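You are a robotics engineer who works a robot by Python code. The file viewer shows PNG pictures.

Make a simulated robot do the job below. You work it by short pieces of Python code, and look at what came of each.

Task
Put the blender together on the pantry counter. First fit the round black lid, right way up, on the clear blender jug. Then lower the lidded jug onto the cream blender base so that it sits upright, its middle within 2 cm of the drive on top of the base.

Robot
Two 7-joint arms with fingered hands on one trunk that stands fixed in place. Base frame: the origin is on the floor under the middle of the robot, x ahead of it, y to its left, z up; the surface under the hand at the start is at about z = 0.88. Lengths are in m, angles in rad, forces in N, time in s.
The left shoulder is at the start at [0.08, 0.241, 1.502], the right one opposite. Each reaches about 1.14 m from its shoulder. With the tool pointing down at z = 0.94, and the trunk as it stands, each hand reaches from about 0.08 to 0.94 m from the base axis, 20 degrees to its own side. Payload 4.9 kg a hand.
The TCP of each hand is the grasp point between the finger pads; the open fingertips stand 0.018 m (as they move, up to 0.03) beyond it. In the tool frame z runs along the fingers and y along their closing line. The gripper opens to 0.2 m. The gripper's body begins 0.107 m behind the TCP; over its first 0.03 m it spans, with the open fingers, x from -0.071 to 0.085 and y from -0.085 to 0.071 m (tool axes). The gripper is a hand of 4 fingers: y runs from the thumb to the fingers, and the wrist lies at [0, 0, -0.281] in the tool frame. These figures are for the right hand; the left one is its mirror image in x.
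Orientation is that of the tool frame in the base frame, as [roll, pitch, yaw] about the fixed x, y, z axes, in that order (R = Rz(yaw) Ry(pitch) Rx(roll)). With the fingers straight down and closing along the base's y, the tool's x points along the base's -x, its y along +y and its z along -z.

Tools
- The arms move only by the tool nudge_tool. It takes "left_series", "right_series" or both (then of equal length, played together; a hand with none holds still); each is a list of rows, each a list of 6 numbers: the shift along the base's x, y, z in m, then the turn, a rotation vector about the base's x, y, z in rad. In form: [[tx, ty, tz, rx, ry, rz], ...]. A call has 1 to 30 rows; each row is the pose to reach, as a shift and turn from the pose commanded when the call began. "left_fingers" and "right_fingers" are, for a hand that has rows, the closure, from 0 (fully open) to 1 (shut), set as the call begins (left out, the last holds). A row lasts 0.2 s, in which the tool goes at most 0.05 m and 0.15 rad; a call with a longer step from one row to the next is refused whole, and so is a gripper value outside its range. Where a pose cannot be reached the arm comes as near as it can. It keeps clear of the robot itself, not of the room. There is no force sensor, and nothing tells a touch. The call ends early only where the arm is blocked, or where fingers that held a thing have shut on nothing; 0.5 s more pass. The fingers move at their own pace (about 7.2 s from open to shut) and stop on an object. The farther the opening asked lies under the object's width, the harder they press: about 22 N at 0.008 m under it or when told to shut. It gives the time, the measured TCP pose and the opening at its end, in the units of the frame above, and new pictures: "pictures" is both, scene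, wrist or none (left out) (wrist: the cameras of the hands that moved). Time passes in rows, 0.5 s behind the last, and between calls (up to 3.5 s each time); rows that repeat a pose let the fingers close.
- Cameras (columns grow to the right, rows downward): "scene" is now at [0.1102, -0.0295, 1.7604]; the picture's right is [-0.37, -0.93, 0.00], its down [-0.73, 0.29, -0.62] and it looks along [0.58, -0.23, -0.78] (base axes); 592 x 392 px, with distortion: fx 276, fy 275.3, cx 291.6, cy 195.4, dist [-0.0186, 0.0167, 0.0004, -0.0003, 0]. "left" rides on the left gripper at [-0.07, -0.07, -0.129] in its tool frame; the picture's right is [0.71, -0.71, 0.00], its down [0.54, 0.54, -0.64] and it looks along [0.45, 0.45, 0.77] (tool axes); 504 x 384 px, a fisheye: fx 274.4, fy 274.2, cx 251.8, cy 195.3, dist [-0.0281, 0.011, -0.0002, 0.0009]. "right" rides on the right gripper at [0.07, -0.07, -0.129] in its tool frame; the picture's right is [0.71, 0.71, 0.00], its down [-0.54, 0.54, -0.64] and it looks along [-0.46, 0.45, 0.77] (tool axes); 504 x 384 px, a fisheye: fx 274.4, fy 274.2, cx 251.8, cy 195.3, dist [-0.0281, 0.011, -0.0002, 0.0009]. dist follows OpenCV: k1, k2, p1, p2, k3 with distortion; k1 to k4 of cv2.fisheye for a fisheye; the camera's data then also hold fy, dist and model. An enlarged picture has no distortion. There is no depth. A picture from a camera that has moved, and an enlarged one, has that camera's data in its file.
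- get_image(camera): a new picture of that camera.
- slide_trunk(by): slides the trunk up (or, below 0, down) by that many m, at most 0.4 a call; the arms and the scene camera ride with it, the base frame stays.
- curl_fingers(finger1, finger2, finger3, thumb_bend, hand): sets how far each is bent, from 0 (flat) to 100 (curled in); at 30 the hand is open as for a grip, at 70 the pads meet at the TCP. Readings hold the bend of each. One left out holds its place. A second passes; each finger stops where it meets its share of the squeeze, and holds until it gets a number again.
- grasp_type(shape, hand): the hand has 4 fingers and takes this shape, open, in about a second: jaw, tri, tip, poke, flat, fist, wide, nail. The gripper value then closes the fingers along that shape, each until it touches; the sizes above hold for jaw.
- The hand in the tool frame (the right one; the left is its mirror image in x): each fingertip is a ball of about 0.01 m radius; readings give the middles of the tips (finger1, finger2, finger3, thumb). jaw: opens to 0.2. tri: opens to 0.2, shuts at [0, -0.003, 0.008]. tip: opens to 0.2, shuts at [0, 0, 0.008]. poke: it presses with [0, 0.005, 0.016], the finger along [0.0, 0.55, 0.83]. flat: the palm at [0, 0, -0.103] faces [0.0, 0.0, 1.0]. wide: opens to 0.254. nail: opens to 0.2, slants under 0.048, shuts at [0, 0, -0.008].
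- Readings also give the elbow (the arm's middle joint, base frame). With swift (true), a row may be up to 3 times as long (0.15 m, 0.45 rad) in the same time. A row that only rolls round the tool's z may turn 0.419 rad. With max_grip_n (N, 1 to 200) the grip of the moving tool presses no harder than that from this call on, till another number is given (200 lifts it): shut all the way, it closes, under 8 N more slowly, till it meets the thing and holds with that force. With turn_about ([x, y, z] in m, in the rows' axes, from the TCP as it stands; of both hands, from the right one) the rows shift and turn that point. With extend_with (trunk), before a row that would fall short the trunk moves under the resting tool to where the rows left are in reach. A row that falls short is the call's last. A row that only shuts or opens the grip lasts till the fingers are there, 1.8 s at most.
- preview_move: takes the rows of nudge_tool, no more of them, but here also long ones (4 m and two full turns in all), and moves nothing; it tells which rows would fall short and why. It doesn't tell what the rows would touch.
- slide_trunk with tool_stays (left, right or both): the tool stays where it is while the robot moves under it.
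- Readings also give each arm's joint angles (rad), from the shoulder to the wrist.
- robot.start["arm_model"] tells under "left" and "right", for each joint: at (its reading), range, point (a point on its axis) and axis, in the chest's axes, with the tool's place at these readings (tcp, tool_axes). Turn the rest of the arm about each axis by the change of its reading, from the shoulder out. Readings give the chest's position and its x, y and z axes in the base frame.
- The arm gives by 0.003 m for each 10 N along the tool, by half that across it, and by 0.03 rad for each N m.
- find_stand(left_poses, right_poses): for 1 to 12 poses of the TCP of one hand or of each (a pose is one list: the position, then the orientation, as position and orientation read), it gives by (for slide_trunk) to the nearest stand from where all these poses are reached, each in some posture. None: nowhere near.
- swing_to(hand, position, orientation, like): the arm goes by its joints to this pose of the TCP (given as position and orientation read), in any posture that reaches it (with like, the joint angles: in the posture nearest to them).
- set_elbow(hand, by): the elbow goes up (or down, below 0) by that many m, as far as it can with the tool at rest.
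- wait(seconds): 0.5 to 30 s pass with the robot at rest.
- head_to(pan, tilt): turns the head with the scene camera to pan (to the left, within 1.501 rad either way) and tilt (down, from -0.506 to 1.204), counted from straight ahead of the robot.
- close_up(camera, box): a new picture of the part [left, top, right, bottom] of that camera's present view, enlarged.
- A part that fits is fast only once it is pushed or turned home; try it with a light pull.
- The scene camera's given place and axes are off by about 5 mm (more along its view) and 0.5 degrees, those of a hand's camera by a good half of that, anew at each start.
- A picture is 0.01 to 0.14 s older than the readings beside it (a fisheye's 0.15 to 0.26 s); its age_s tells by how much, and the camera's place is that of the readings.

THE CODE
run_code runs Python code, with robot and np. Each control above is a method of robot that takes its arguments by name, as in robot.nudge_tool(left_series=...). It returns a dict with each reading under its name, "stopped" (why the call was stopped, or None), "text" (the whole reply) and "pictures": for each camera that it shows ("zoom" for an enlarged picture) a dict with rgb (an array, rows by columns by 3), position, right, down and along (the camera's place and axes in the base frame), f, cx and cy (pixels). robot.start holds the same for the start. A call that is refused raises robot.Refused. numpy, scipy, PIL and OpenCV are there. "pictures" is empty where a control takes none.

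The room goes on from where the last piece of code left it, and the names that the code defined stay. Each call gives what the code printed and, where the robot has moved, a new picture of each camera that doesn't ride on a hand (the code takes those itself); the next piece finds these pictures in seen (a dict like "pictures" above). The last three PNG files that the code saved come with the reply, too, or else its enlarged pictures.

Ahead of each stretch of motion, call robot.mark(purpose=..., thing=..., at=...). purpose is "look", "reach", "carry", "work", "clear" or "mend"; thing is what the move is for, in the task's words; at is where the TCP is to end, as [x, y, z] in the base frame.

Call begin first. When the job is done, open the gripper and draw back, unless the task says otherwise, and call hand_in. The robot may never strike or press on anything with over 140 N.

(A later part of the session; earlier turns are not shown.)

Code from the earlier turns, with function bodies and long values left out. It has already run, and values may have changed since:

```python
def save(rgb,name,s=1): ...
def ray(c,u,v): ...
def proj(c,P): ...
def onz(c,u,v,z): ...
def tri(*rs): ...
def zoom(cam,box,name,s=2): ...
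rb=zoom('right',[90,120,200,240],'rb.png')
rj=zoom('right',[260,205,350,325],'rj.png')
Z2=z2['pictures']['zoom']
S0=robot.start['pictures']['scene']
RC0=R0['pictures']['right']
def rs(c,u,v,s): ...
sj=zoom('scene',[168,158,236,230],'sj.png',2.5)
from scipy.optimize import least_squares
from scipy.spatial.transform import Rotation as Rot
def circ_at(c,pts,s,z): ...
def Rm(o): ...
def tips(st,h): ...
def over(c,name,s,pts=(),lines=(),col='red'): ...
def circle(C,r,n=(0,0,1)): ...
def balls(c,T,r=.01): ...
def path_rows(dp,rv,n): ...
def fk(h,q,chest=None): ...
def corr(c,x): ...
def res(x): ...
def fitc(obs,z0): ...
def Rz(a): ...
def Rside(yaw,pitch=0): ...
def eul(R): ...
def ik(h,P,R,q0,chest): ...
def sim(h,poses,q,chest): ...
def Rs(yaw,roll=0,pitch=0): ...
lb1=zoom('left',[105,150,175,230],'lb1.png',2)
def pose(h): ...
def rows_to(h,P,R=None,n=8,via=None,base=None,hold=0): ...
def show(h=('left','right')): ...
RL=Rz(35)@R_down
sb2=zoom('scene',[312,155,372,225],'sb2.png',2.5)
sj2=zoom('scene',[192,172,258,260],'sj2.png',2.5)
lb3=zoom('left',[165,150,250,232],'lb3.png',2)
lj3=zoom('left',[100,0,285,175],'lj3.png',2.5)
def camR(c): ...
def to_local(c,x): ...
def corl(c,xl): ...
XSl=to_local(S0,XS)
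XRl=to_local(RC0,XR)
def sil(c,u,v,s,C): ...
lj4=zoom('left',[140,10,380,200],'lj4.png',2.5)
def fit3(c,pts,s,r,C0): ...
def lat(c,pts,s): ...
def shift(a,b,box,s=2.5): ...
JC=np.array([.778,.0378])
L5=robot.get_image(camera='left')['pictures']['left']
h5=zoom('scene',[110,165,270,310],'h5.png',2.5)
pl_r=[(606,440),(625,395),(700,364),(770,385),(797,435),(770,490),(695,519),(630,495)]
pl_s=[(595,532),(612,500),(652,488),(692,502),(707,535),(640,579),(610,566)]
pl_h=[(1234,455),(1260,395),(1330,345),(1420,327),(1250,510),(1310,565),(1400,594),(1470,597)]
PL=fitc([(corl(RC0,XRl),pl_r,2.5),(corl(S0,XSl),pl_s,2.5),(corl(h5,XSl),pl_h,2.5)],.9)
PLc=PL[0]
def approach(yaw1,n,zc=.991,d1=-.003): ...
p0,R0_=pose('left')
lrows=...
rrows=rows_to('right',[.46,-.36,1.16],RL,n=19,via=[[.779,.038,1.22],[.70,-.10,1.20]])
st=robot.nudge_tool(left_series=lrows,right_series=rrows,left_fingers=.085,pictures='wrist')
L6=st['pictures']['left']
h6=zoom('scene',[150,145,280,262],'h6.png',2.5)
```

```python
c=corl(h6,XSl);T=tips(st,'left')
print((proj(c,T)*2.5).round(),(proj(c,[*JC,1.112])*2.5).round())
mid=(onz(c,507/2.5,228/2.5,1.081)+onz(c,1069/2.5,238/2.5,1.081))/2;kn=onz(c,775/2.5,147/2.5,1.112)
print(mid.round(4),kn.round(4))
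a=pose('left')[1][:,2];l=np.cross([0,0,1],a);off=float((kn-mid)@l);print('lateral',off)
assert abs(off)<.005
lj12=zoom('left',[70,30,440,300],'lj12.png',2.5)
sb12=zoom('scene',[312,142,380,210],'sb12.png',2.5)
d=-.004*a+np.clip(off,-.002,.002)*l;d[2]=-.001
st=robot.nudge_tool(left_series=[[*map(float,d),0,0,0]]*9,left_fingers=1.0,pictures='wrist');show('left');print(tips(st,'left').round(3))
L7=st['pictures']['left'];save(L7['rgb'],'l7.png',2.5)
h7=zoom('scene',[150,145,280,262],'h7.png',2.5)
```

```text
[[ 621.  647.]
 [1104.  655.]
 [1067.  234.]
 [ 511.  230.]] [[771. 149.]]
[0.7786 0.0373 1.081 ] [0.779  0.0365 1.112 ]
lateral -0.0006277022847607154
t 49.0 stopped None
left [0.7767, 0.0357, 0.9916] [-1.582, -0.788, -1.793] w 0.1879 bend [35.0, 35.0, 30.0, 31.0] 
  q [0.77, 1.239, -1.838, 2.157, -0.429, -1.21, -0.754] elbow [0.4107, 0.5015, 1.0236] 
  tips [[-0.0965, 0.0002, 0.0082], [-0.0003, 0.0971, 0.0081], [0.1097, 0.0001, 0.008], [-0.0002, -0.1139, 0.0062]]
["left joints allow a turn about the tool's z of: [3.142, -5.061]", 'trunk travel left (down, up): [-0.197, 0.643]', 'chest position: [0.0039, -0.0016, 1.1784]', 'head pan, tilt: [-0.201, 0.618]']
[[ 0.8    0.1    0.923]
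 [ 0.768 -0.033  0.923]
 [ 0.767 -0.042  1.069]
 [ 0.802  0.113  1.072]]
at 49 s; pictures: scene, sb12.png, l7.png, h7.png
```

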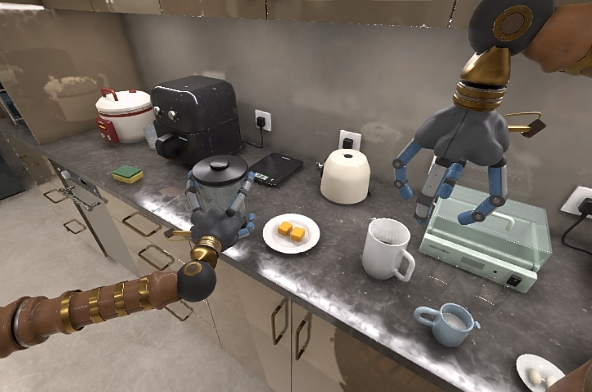

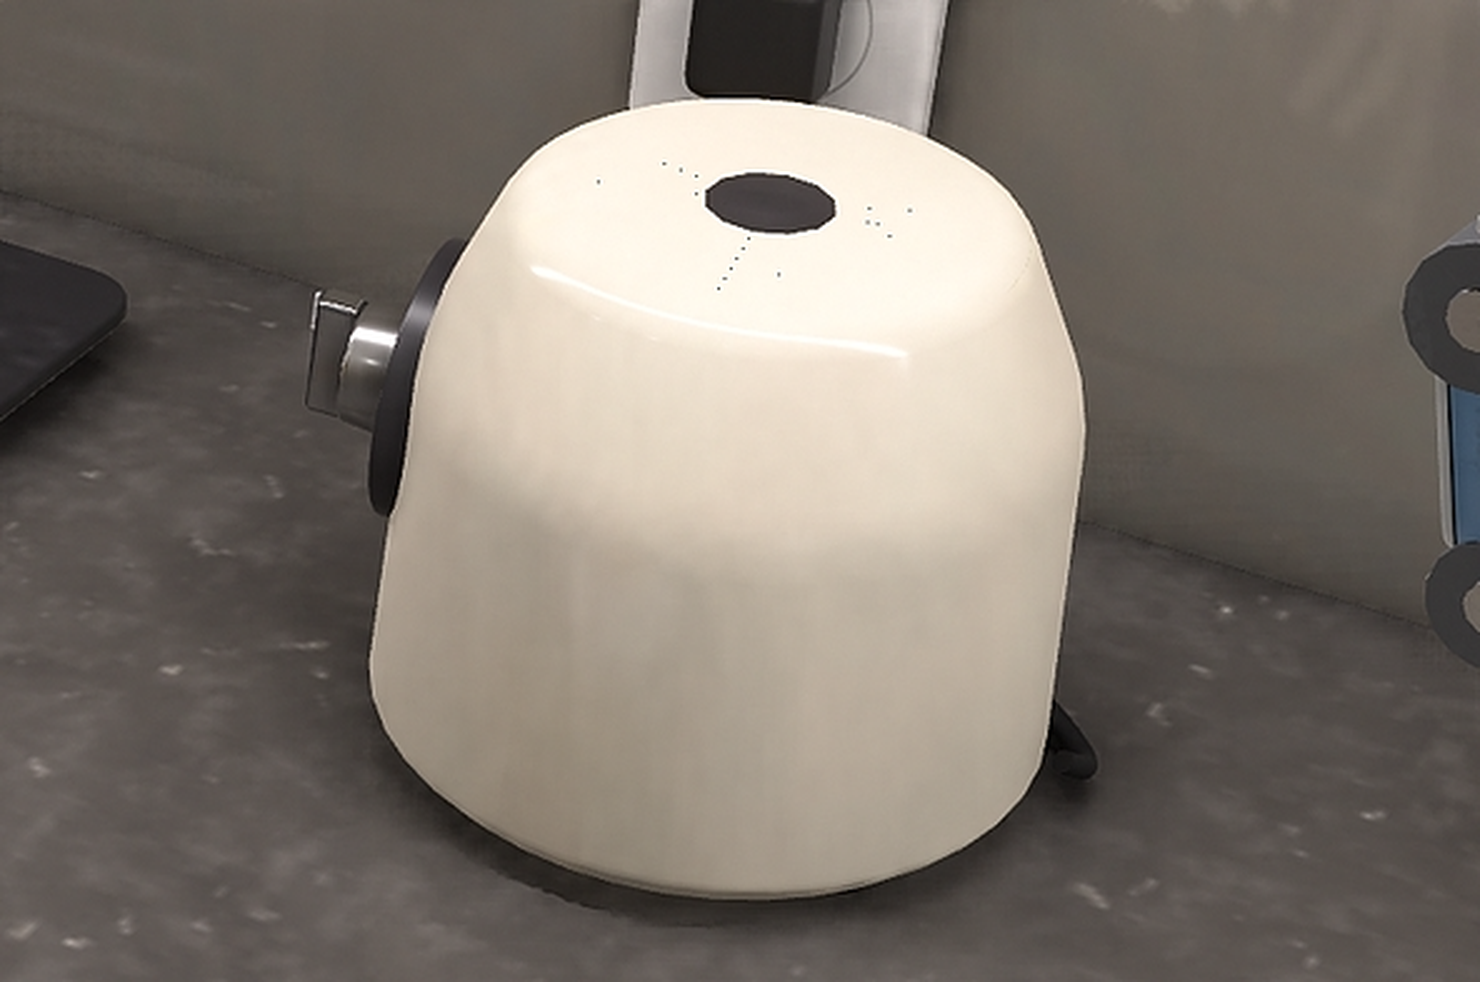

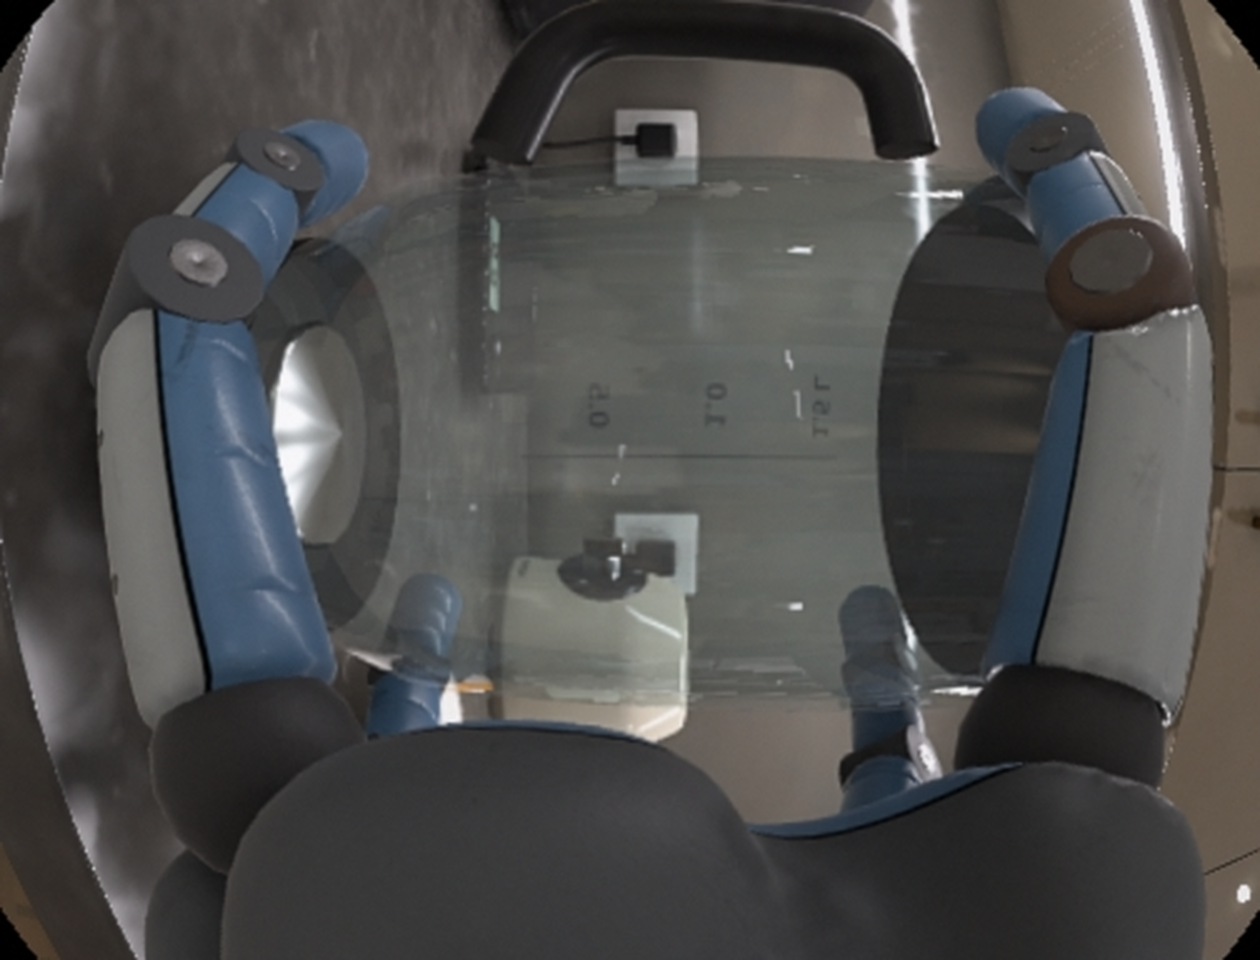

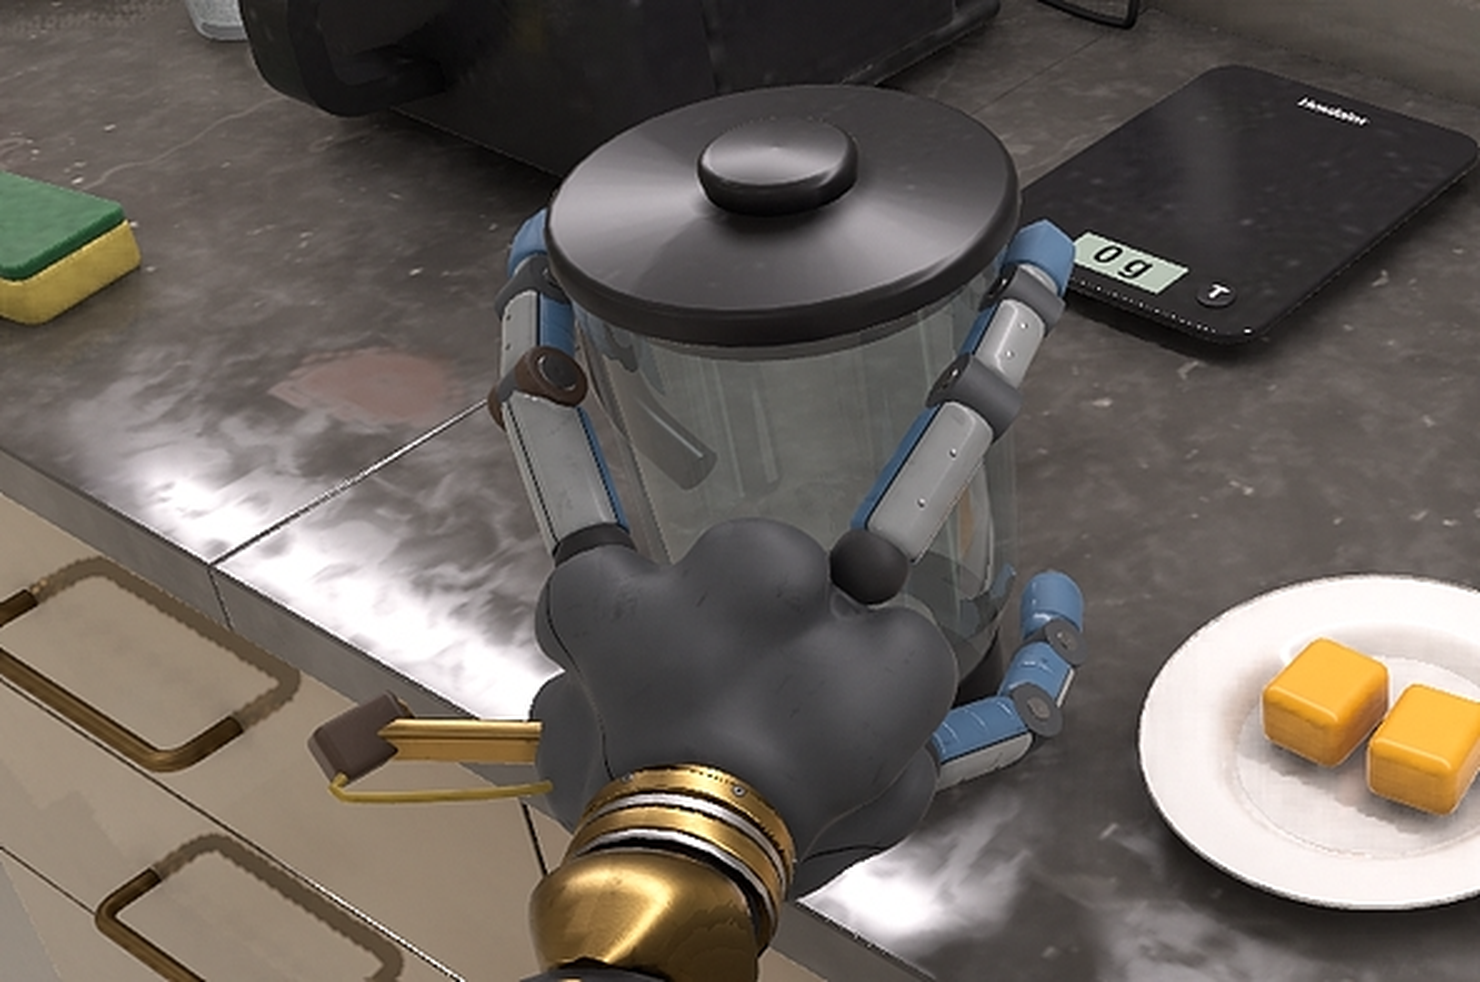

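```python
g=robot.get_image(camera='left');print(g['text'])
L8=g['pictures']['left'];save(L8['rgb'],'l8.png',2.5)
# calibrate the left camera on the hub, and locate the drive with all views
obsL=[(lj3,337,895,2.5,'hub'),(lj4,245,722,2.5,'hub'),(L6,334,445,2.5,'hub'),(L7,342,433,2.5,'hub'),(lb1,608,548,2,'drv'),(lb3,870,516,2,'drv'),(lj3,1014,475,2.5,'ht'),(lj4,837,381,2.5,'ht')]
obsS=[(Z2,436,204.5,1.5,'drv'),(sb2,795,261,2.5,'drv'),(sb12,770,203,2.5,'drv'),(sj,835,705,2.5,'hub'),(sj2,815,716,2.5,'hub'),(sj,447,268,2.5,'ht')]
obsR=[(rb,430,731,2,'drv'),(rj,459,240,2,'hub'),(rj,496,748,2,'ht')]
def res(x):
    P=dict(hub=x[18:21],drv=x[21:24],ht=x[24:27]);out=[]
    for obs,xl in ((obsL,x[:6]),(obsS,XSl+x[6:12]),(obsR,XRl+x[12:18])):
        for c,u,v,s,n in obs:
            o,d=rs(corl(c,xl),u,v,s);out+=list(np.cross(P[n]-o,d)/.0012)
    out+=list(x[:3]/.003)+list(x[3:6]/.007)+list(x[6:9]/.002)+list(x[9:12]/.003)+list(x[12:15]/.001)+list(x[15:18]/.003)+list((P['hub'][:2]-JC)/.001)
    return out
s=least_squares(res,np.r_[np.zeros(18),*JC,.917,.89,-.373,1.033,.83,.09,1.063]);print(s.x.round(4),np.abs(s.fun).max())
XLl=s.x[:6];DRV=s.x[21:24];HUB=s.x[18:21]
print('collar bottom',sil(corl(lj4,XLl),70,503,2.5,JC),sil(corl(lj4,XLl),130,921,2.5,JC))
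```

```text
taken
[-1.4000e-03  4.3000e-03 -1.4000e-03 -8.0000e-04 -6.6000e-03  3.6000e-03
 -0.0000e+00 -1.0000e-04 -1.1000e-03  4.0000e-04 -6.0000e-04  6.0000e-04
 -2.0000e-04  0.0000e+00  1.0000e-04 -0.0000e+00 -1.6000e-03  4.0000e-04
  7.7840e-01  3.8000e-02  9.1440e-01  8.9130e-01 -3.7390e-01  1.0306e+00
  8.3260e-01  9.1500e-02  1.0617e+00] 1.5245848530173283
collar bottom (0.0521, 0.88) (-0.0482, 0.8793)
at 49 s; pictures: l8.png
```

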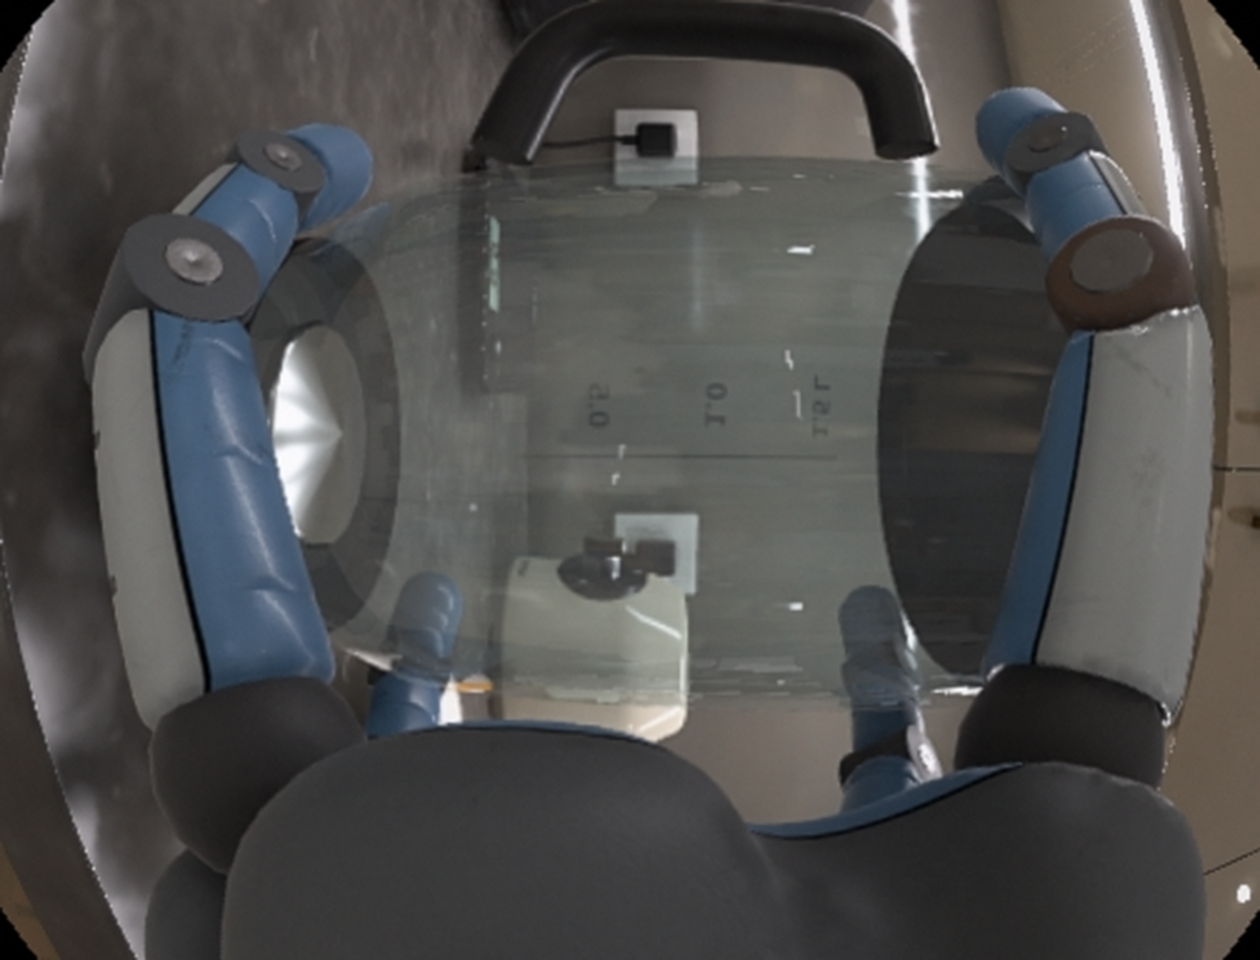

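```python
PG,RG=pose('left')
robot.mark(purpose='carry',thing='lidded jug',at=[.891,-.374,1.141])
st=robot.nudge_tool(left_series=[[0,0,z,0,0,0] for z in (0,0,0,0,.002,.006,.012,.02,.03)],left_fingers=1.0,pictures='wrist');show('left');print(tips(st,'left').round(3))
L9=st['pictures']['left'];save(L9['rgb'],'l9.png',2.5)
h9=zoom('scene',[150,135,280,252],'h9.png',2.5)
```

```text
t 51.4 stopped None
left [0.7774, 0.0367, 1.0208] [-1.576, -0.788, -1.795] w 0.1685 bend [40.0, 41.0, 35.0, 34.0] 
  q [0.766, 1.271, -1.792, 2.19, -0.372, -1.23, -0.784] elbow [0.4144, 0.5081, 1.0393] 
  tips [[-0.084, -0.0035, 0.0088], [0.0065, 0.0811, 0.0077], [0.0963, 0.0084, 0.0111], [0.0003, -0.1011, 0.009]]
["left joints allow a turn about the tool's z of: [3.316, -5.236]", 'trunk travel left (down, up): [-0.197, 0.643]', 'chest position: [0.005, -0.0015, 1.1791]', 'head pan, tilt: [-0.201, 0.618]']
[[ 0.8    0.095  0.964]
 [ 0.771 -0.025  0.968]
 [ 0.772 -0.038  1.083]
 [ 0.803  0.104  1.092]]
at 51 s; pictures: scene, l9.png, h9.png
```

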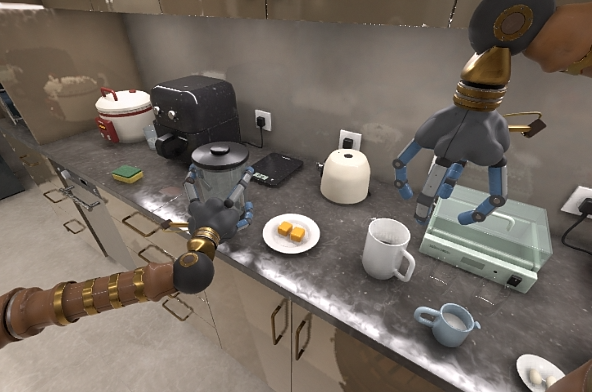

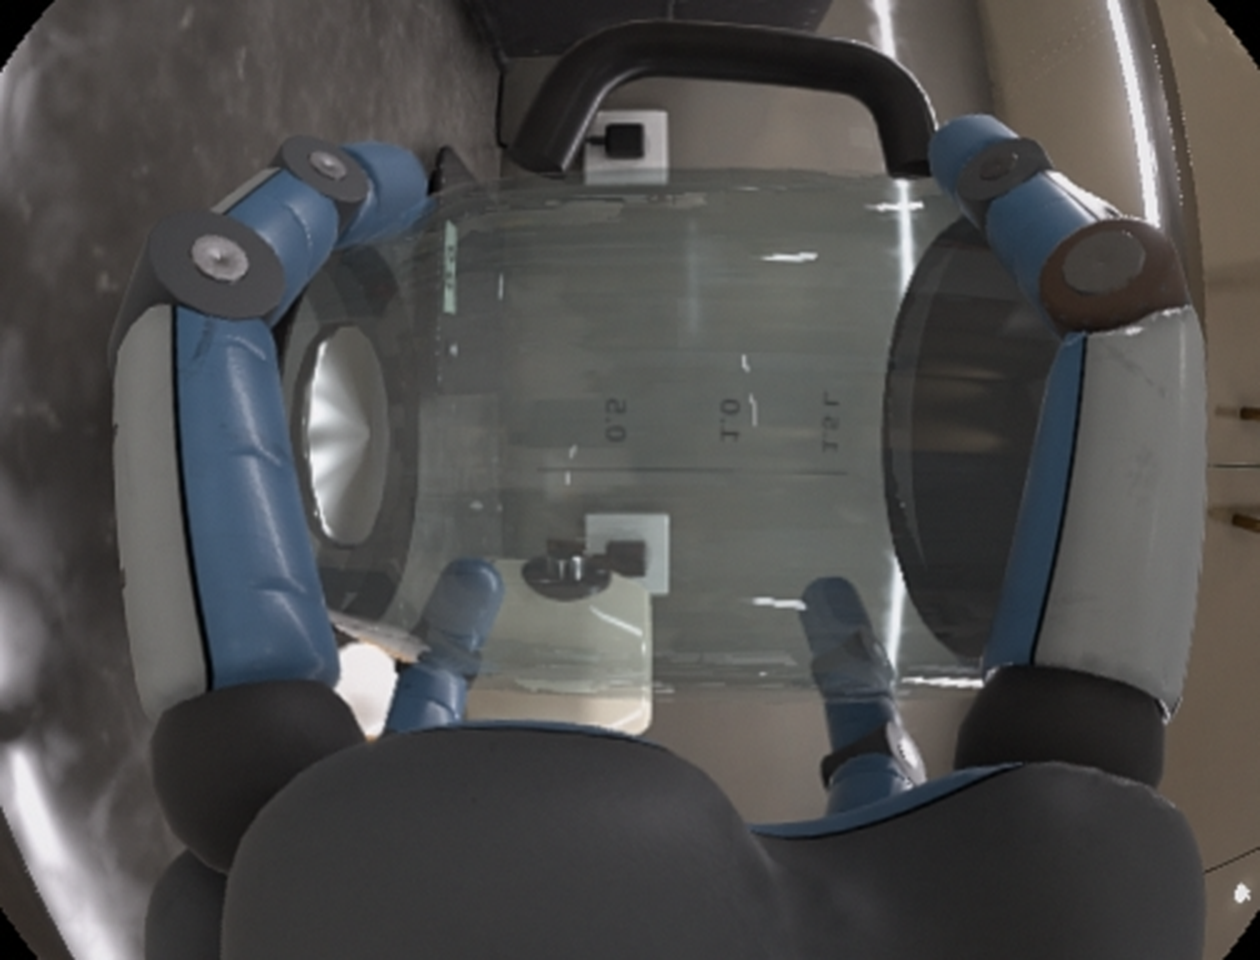

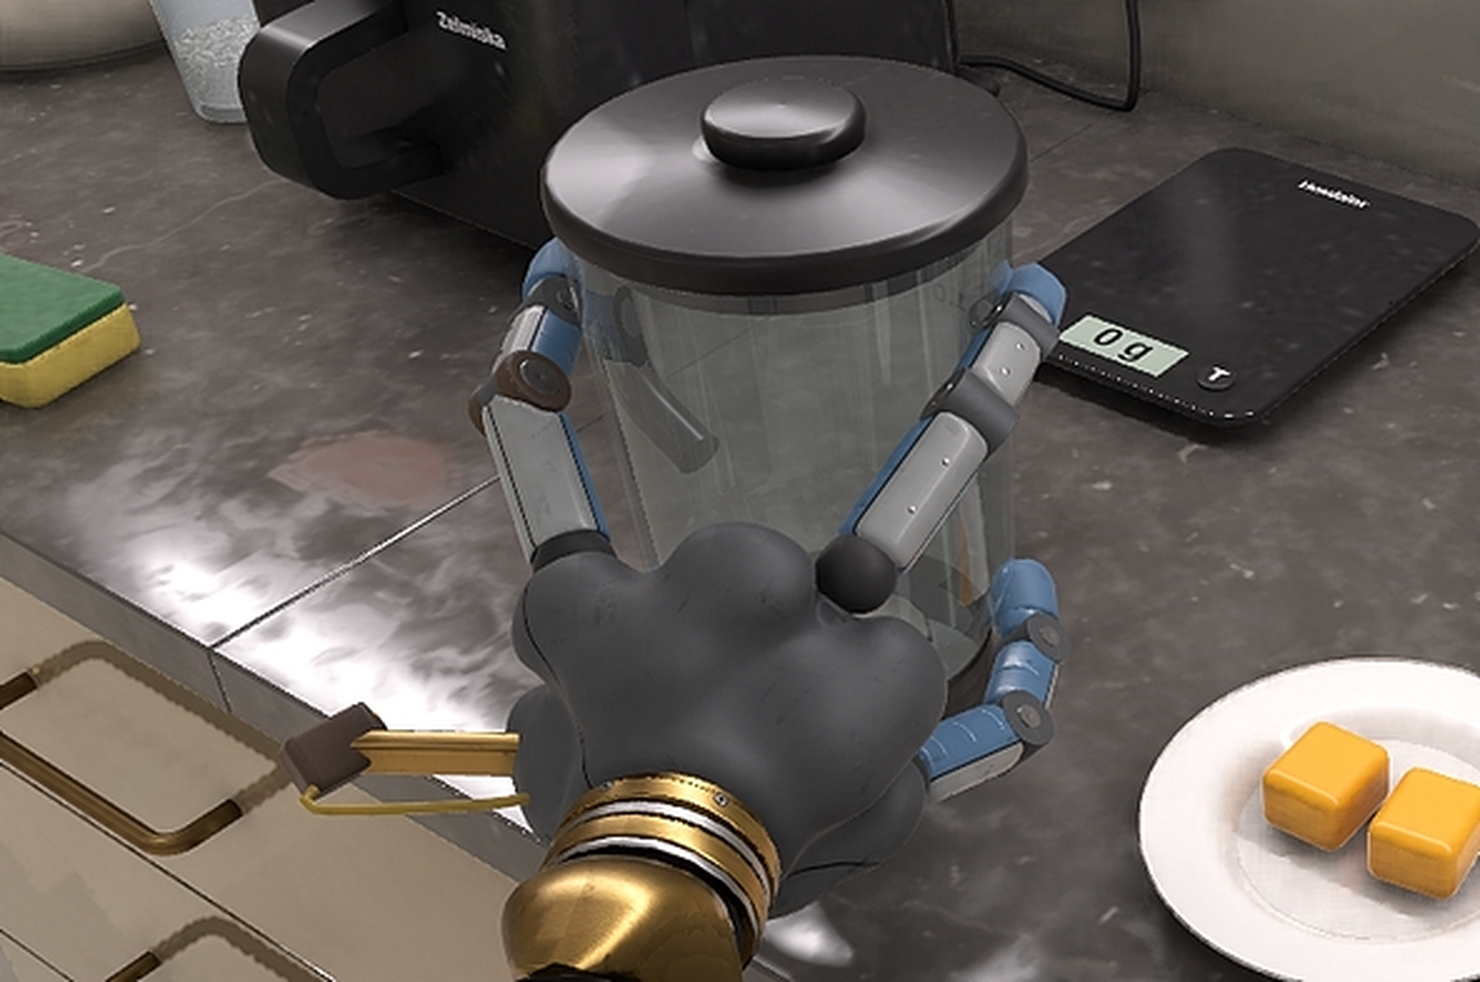

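```python
L10=robot.get_image(camera='left')['pictures']['left']
print('handle',shift(L9,L10,[700,15,920,180]),'hub',shift(L9,L10,[310,330,420,550]),'tip',shift(L9,L10,[420,555,510,650]),'tip',shift(L9,L10,[795,570,880,660]))
h10=zoom('scene',[150,135,280,252],'h10.png',2.5);print('knob',shift(h9,h10,[690,70,880,180]))
lc10=zoom('left',[95,70,215,270],'lc10.png',2.5)
lt10=zoom('left',[320,50,440,285],'lt10.png',2.5)
sk10=zoom('scene',[185,136,256,186],'sk10.png',2.5)
```

```text
handle (0.0, 0.0, 1.0) hub (0.0, 0.0, 1.0) tip (0.0, 0.0, 0.998) tip (0.0, 0.0, 0.999)
knob (0.0, 0.0, 1.0)
at 51 s; pictures: lc10.png, lt10.png, sk10.png
```

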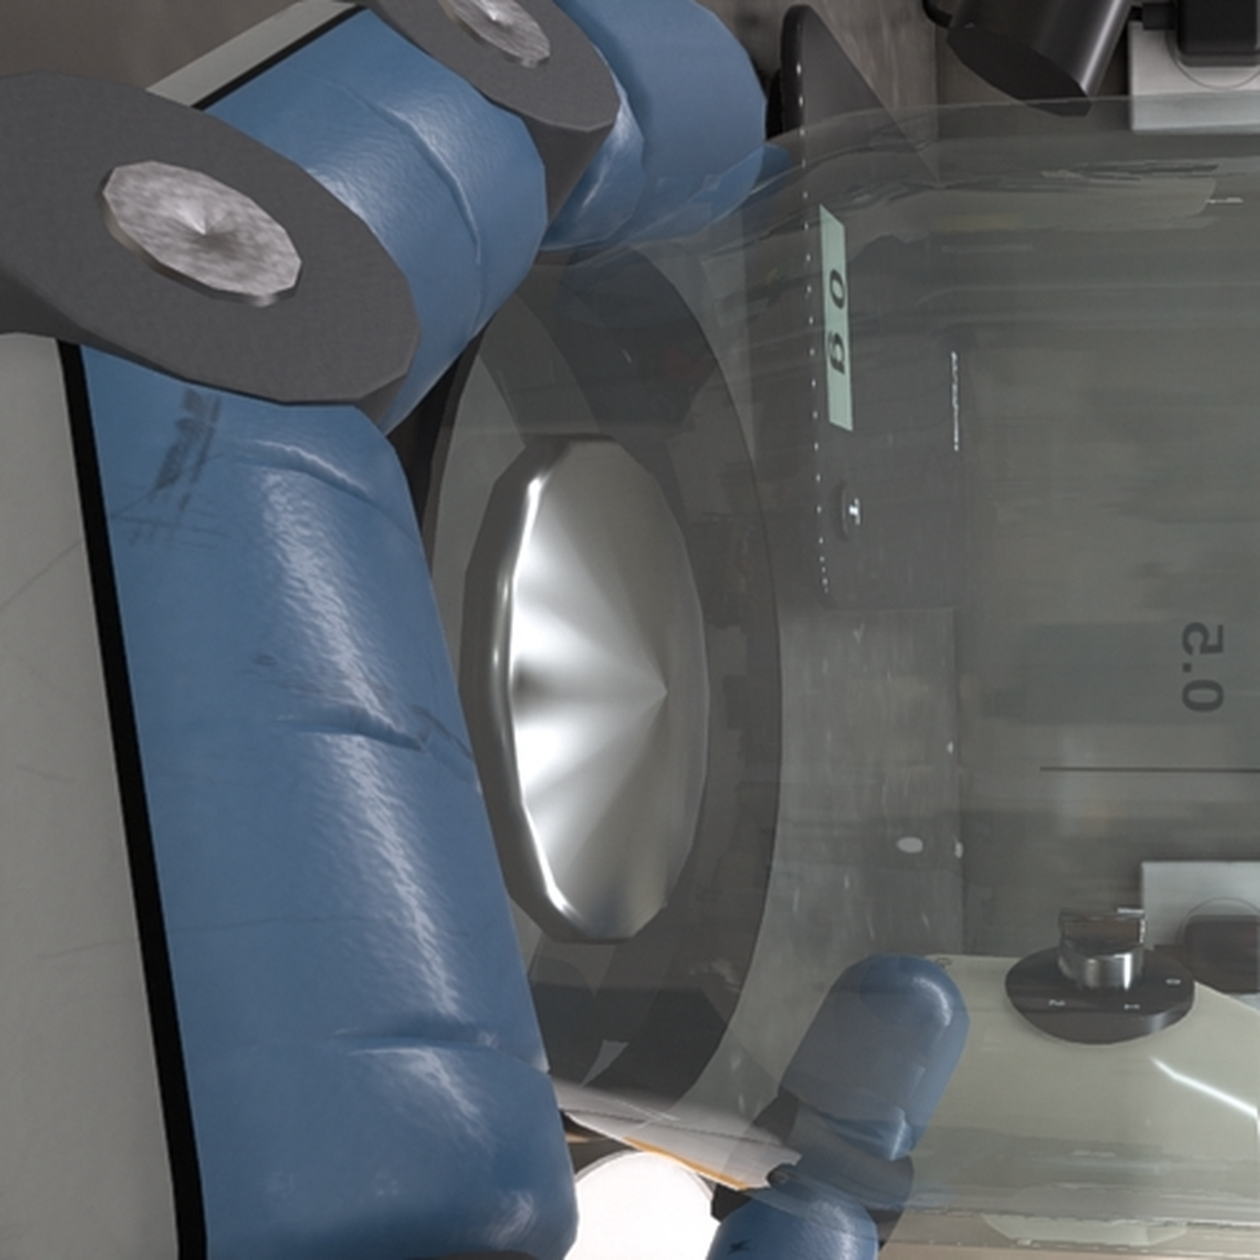

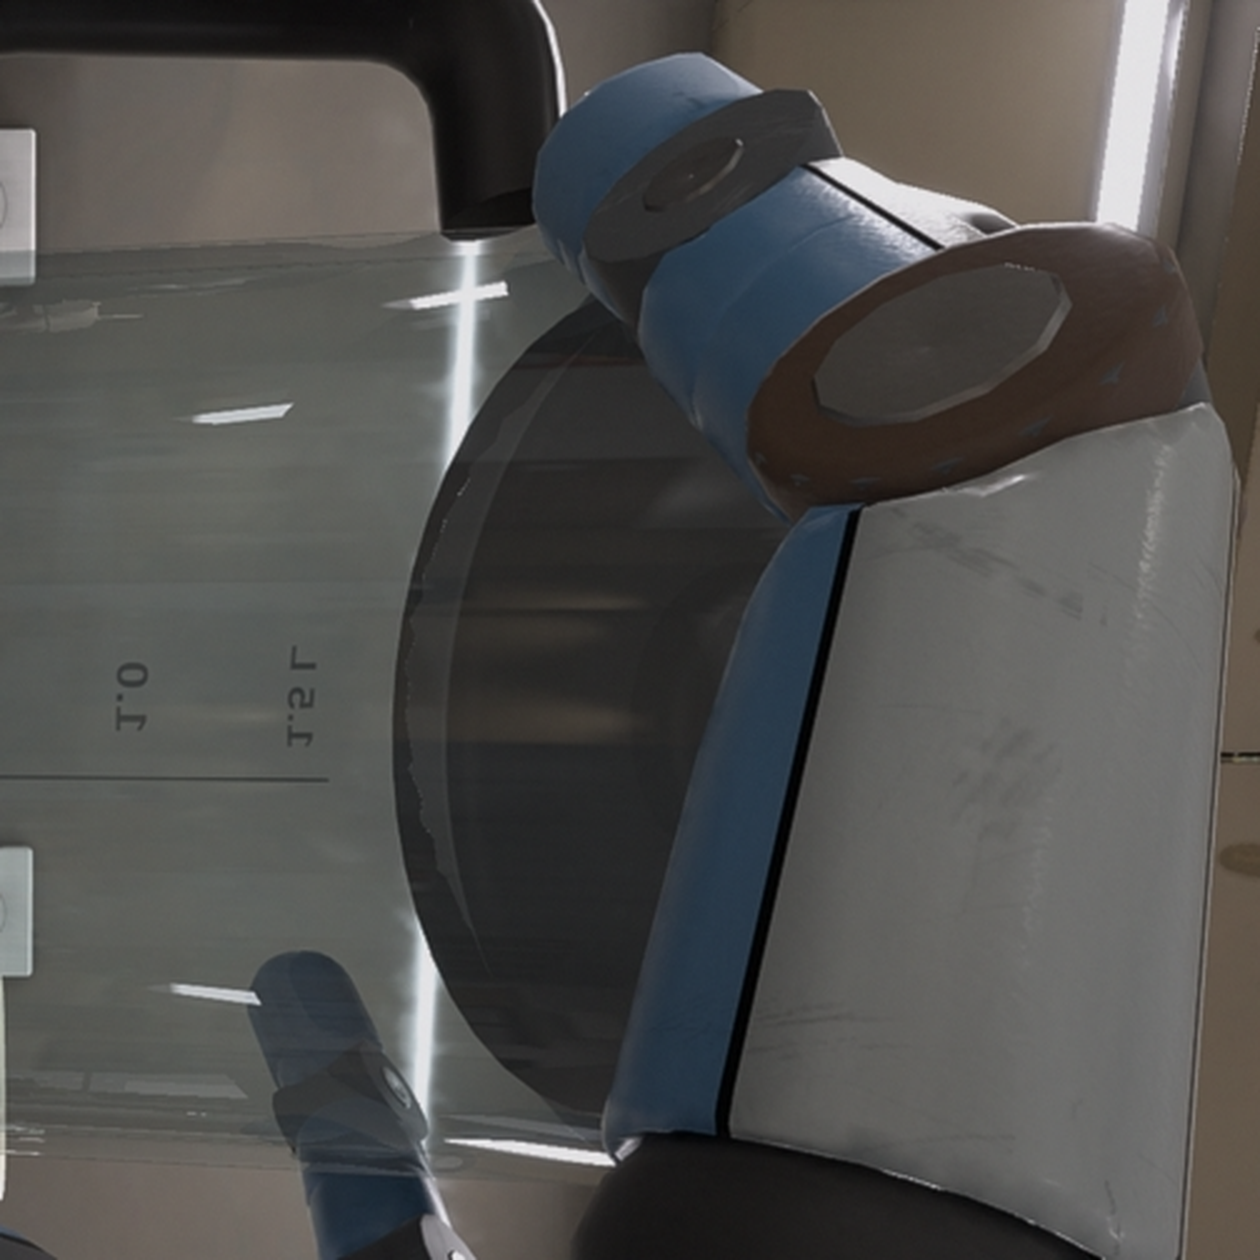

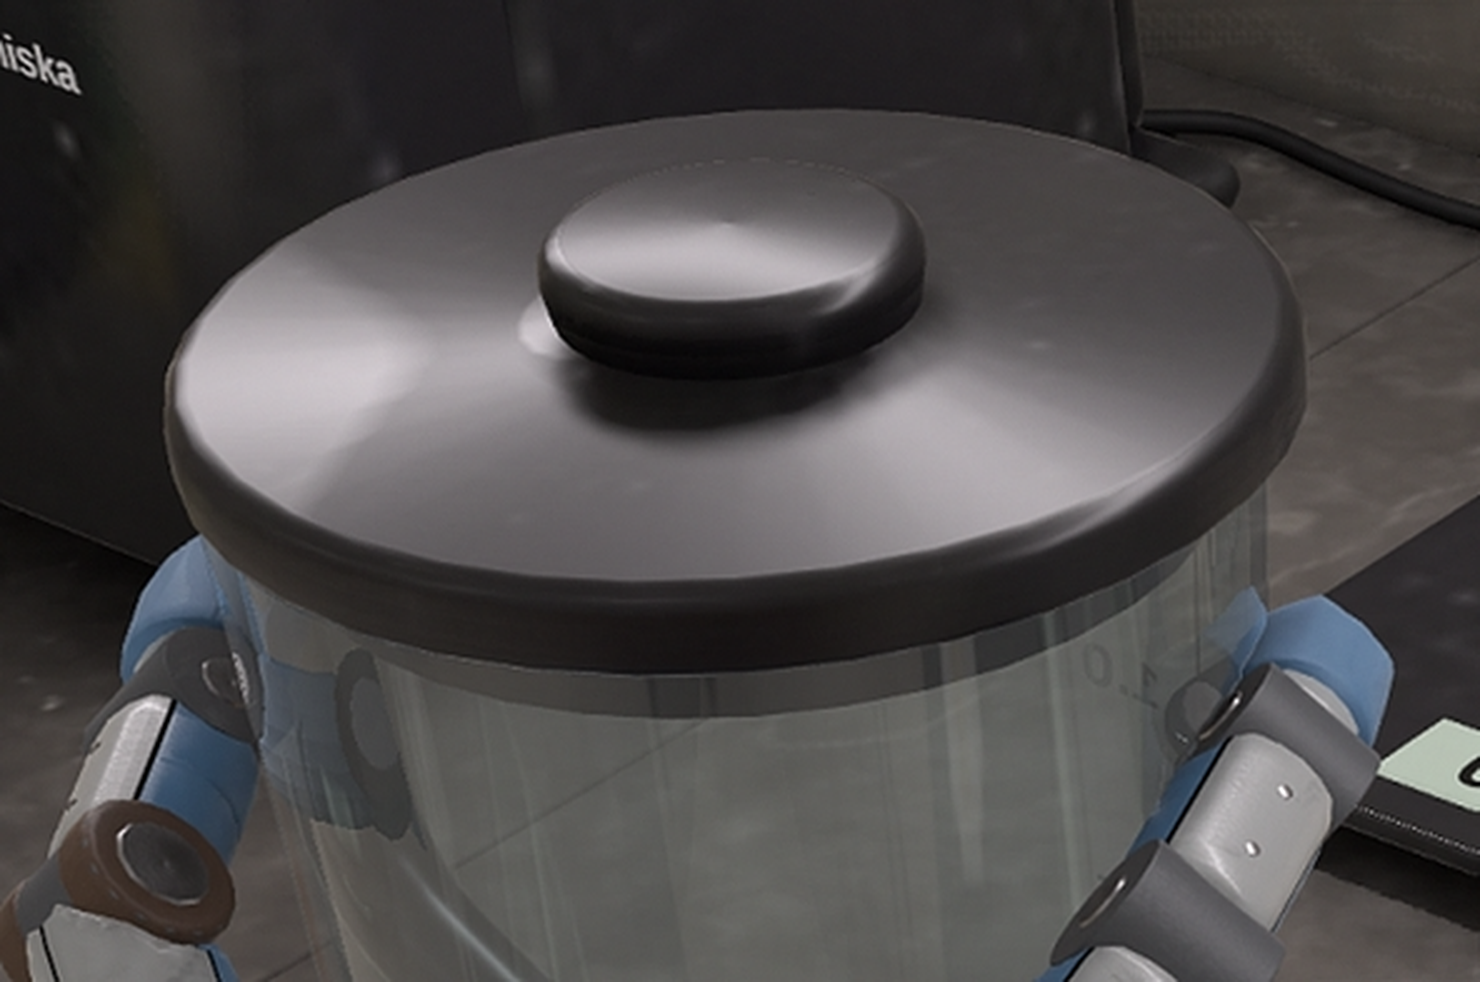

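```python
def rjug(z): return .0605+(z-.943)*(.068-.0605)/(1.087-.943)
def on_far(c,u,v,s):
    o,d=rs(c,u,v,s)
    t=least_squares(lambda t:[np.linalg.norm((o+t[0]*d)[:2]-HUB[:2])-rjug((o+t[0]*d)[2])],[.26]).x[0];return o+t*d
c7=corl(L7,XLl);s7=corl(h7,XSl)
def near(c,u,v,s,P):
    o,d=rs(c,u,v,s);return o+d*((np.array(P)-o)@d)
F=dict(hub=near(c7,342,433,2.5,HUB),l0=on_far(c7,522,455,2.5),l1=on_far(c7,835,458,2.5),m10=on_far(c7,716,404,2.5),m05=on_far(c7,598,405,2.5),
       knob=near(s7,776,146,2.5,[*JC,1.112]),hl=near(s7,701,470,2.5,[.829,.089,.958]))
print({k:v.round(3) for k,v in F.items()})
def jug_pose(obs,sils=()):
    def T(x,P): return Rot.from_rotvec(x[3:]).as_matrix()@(P-HUB)+x[:3]
    def f(x):
        out=[]
        for c,u,v,s,n in obs:
            o,d=rs(c,u,v,s);out+=list(np.cross(T(x,F[n])-o,d))
        A=Rot.from_rotvec(x[3:]).as_matrix()
        for c,u,v,s,bias in sils:
            o,d=rs(c,u,v,s);o=A.T@(o-x[:3])+HUB;d=A.T@d;t=(HUB-o)[:2]@d[:2]/(d[:2]@d[:2]);P=o+t*d
            out.append(np.linalg.norm((P-HUB)[:2])-rjug(P[2])-bias)
        return np.array(out)*1000
    r=least_squares(f,np.r_[pose('left')[0]-[0,0,.07],0,0,0]);return r.x,r.fun.round(1)
def bias(u,v):
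    a,z=sil(c7,u,v,2.5,HUB[:2]);return abs(a)-rjug(z)
B=[bias(560,163),bias(850,159),bias(750,706),bias(950,706)];print(np.round(B,4))
c9=corl(L9,XLl);s9=corl(h9,XSl)
x,e=jug_pose([(c9,370,435,2.5,'hub'),(c9,538,469,2.5,'l0'),(c9,847,474,2.5,'l1'),(c9,730,420,2.5,'m10'),(c9,616,420,2.5,'m05'),(s9,782,104,2.5,'knob'),(s9,703,455,2.5,'hl')],[(c9,575,172,2.5,B[0]),(c9,860,174,2.5,B[1]),(c9,750,698,2.5,B[2]),(c9,950,700,2.5,B[3])])
print(x.round(4),e)
AJ=Rot.from_rotvec(x[3:]).as_matrix();print('axis',AJ[:,2])
p,R=pose('left');BOT=x[:3]+AJ@[0,0,.88-HUB[2]];print('bottom',BOT)
bot_t=R.T@(BOT-p);ax_t=R.T@AJ[:,2]
```

```text
{'hub': array([0.779, 0.038, 0.915]), 'l0': array([ 0.813, -0.012,  0.953]), 'l1': array([ 0.816, -0.017,  1.059]), 'm10': array([ 0.828, -0.003,  1.017]), 'm05': array([ 0.826, -0.002,  0.978]), 'knob': array([0.779, 0.036, 1.113]), 'hl': array([0.828, 0.087, 0.957])}
[0.0015 0.0014 0.     0.0007]
[ 0.778   0.0379  0.9521  0.0413  0.031  -0.0817] [ 0.8  1.  -0.4  0.9  0.6  0.5 -0.5 -0.4 -0.   0.4  0.4  0.4  0.3  0.3
  0.5  0.5 -1.9  0.8 -0.4 -1.3 -0.9 -0.5 -0.2  0.1  1.4]
axis [ 0.0293035  -0.04249452  0.99866687]
bottom [0.77695652 0.03940363 0.91774482]
at 51 s; pictures: none, as the robot has not moved
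```

```python
def upright(R,ax_t):
    a=R@ax_t;v=np.cross(a,[0,0,1]);return Rot.from_rotvec(v/np.linalg.norm(v)*np.arcsin(np.linalg.norm(v))).as_matrix()@R
RP=Rz(-25)@upright(R,ax_t);PP=DRV+[0,0,.022]-RP@bot_t;print(PP,RP[:,2])
rows=rows_to('left',PP,RP,n=28,via=[[.78,.03,1.15],[.82,-.15,1.19],[.875,-.33,1.18]])
for r in rows[::2]:
    b=p+r[:3]+Rot.from_rotvec(r[3:]).as_matrix()@R@bot_t;print(b.round(3),round(np.linalg.norm((b-DRV)[:2]),3))
print(robot.preview_move(left_series=rows)['text'])
robot.mark(purpose='carry',thing='lidded jug',at=list(map(float,PP-[0,0,.022])))
st=robot.nudge_tool(left_series=rows,pictures='wrist');show('left')
L11=st['pictures']['left'];save(L11['rgb'],'l11.png',2.5)
h11=zoom('scene',[290,70,410,195],'h11.png',2.5)
R11=robot.get_image(camera='right')['pictures']['right'];save(R11['rgb'],'r11.png',2.5)
```

```text
[ 0.88968833 -0.37132631  1.15567563] [ 0.78725683 -0.6156604   0.03448112]
[0.777 0.039 0.925] 0.428
[0.778 0.034 0.946] 0.423
[0.782 0.022 0.972] 0.411
[ 0.787 -0.001  0.999] 0.387
[ 0.795 -0.033  1.022] 0.354
[ 0.805 -0.072  1.041] 0.314
[ 0.816 -0.115  1.054] 0.27
[ 0.828 -0.16   1.063] 0.223
[ 0.841 -0.204  1.068] 0.177
[ 0.853 -0.247  1.07 ] 0.133
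[ 0.864 -0.286  1.069] 0.092
[ 0.874 -0.32   1.066] 0.057
[ 0.883 -0.348  1.062] 0.028
[ 0.889 -0.368  1.056] 0.007
every row is in reach
left fingertips at the last pose, as now bent (base frame): [[0.935, -0.331, 1.097], [0.859, -0.427, 1.105], [0.852, -0.434, 1.221], [0.94, -0.317, 1.225]]
t 58.2 stopped None
left [0.8894, -0.3707, 1.1562] [-1.52, -0.815, -2.269] w 0.1668 bend [40.0, 41.0, 35.0, 35.0] 
  q [-0.007, 1.468, -1.497, 1.328, -0.124, -0.668, -0.78] elbow [0.5228, 0.1937, 1.1338] 
  tips [[-0.0842, -0.0019, 0.0093], [0.004, 0.0821, 0.0087], [0.0963, 0.0084, 0.0111], [0.0003, -0.1009, 0.0079]]
["left joints allow a turn about the tool's z of: [3.316, -6.283]", 'trunk travel left (down, up): [-0.197, 0.643]', 'chest position: [0.0066, -0.0029, 1.1782]', 'head pan, tilt: [-0.201, 0.618]']
at 58 s; pictures: scene, l11.png, h11.png, r11.png
```

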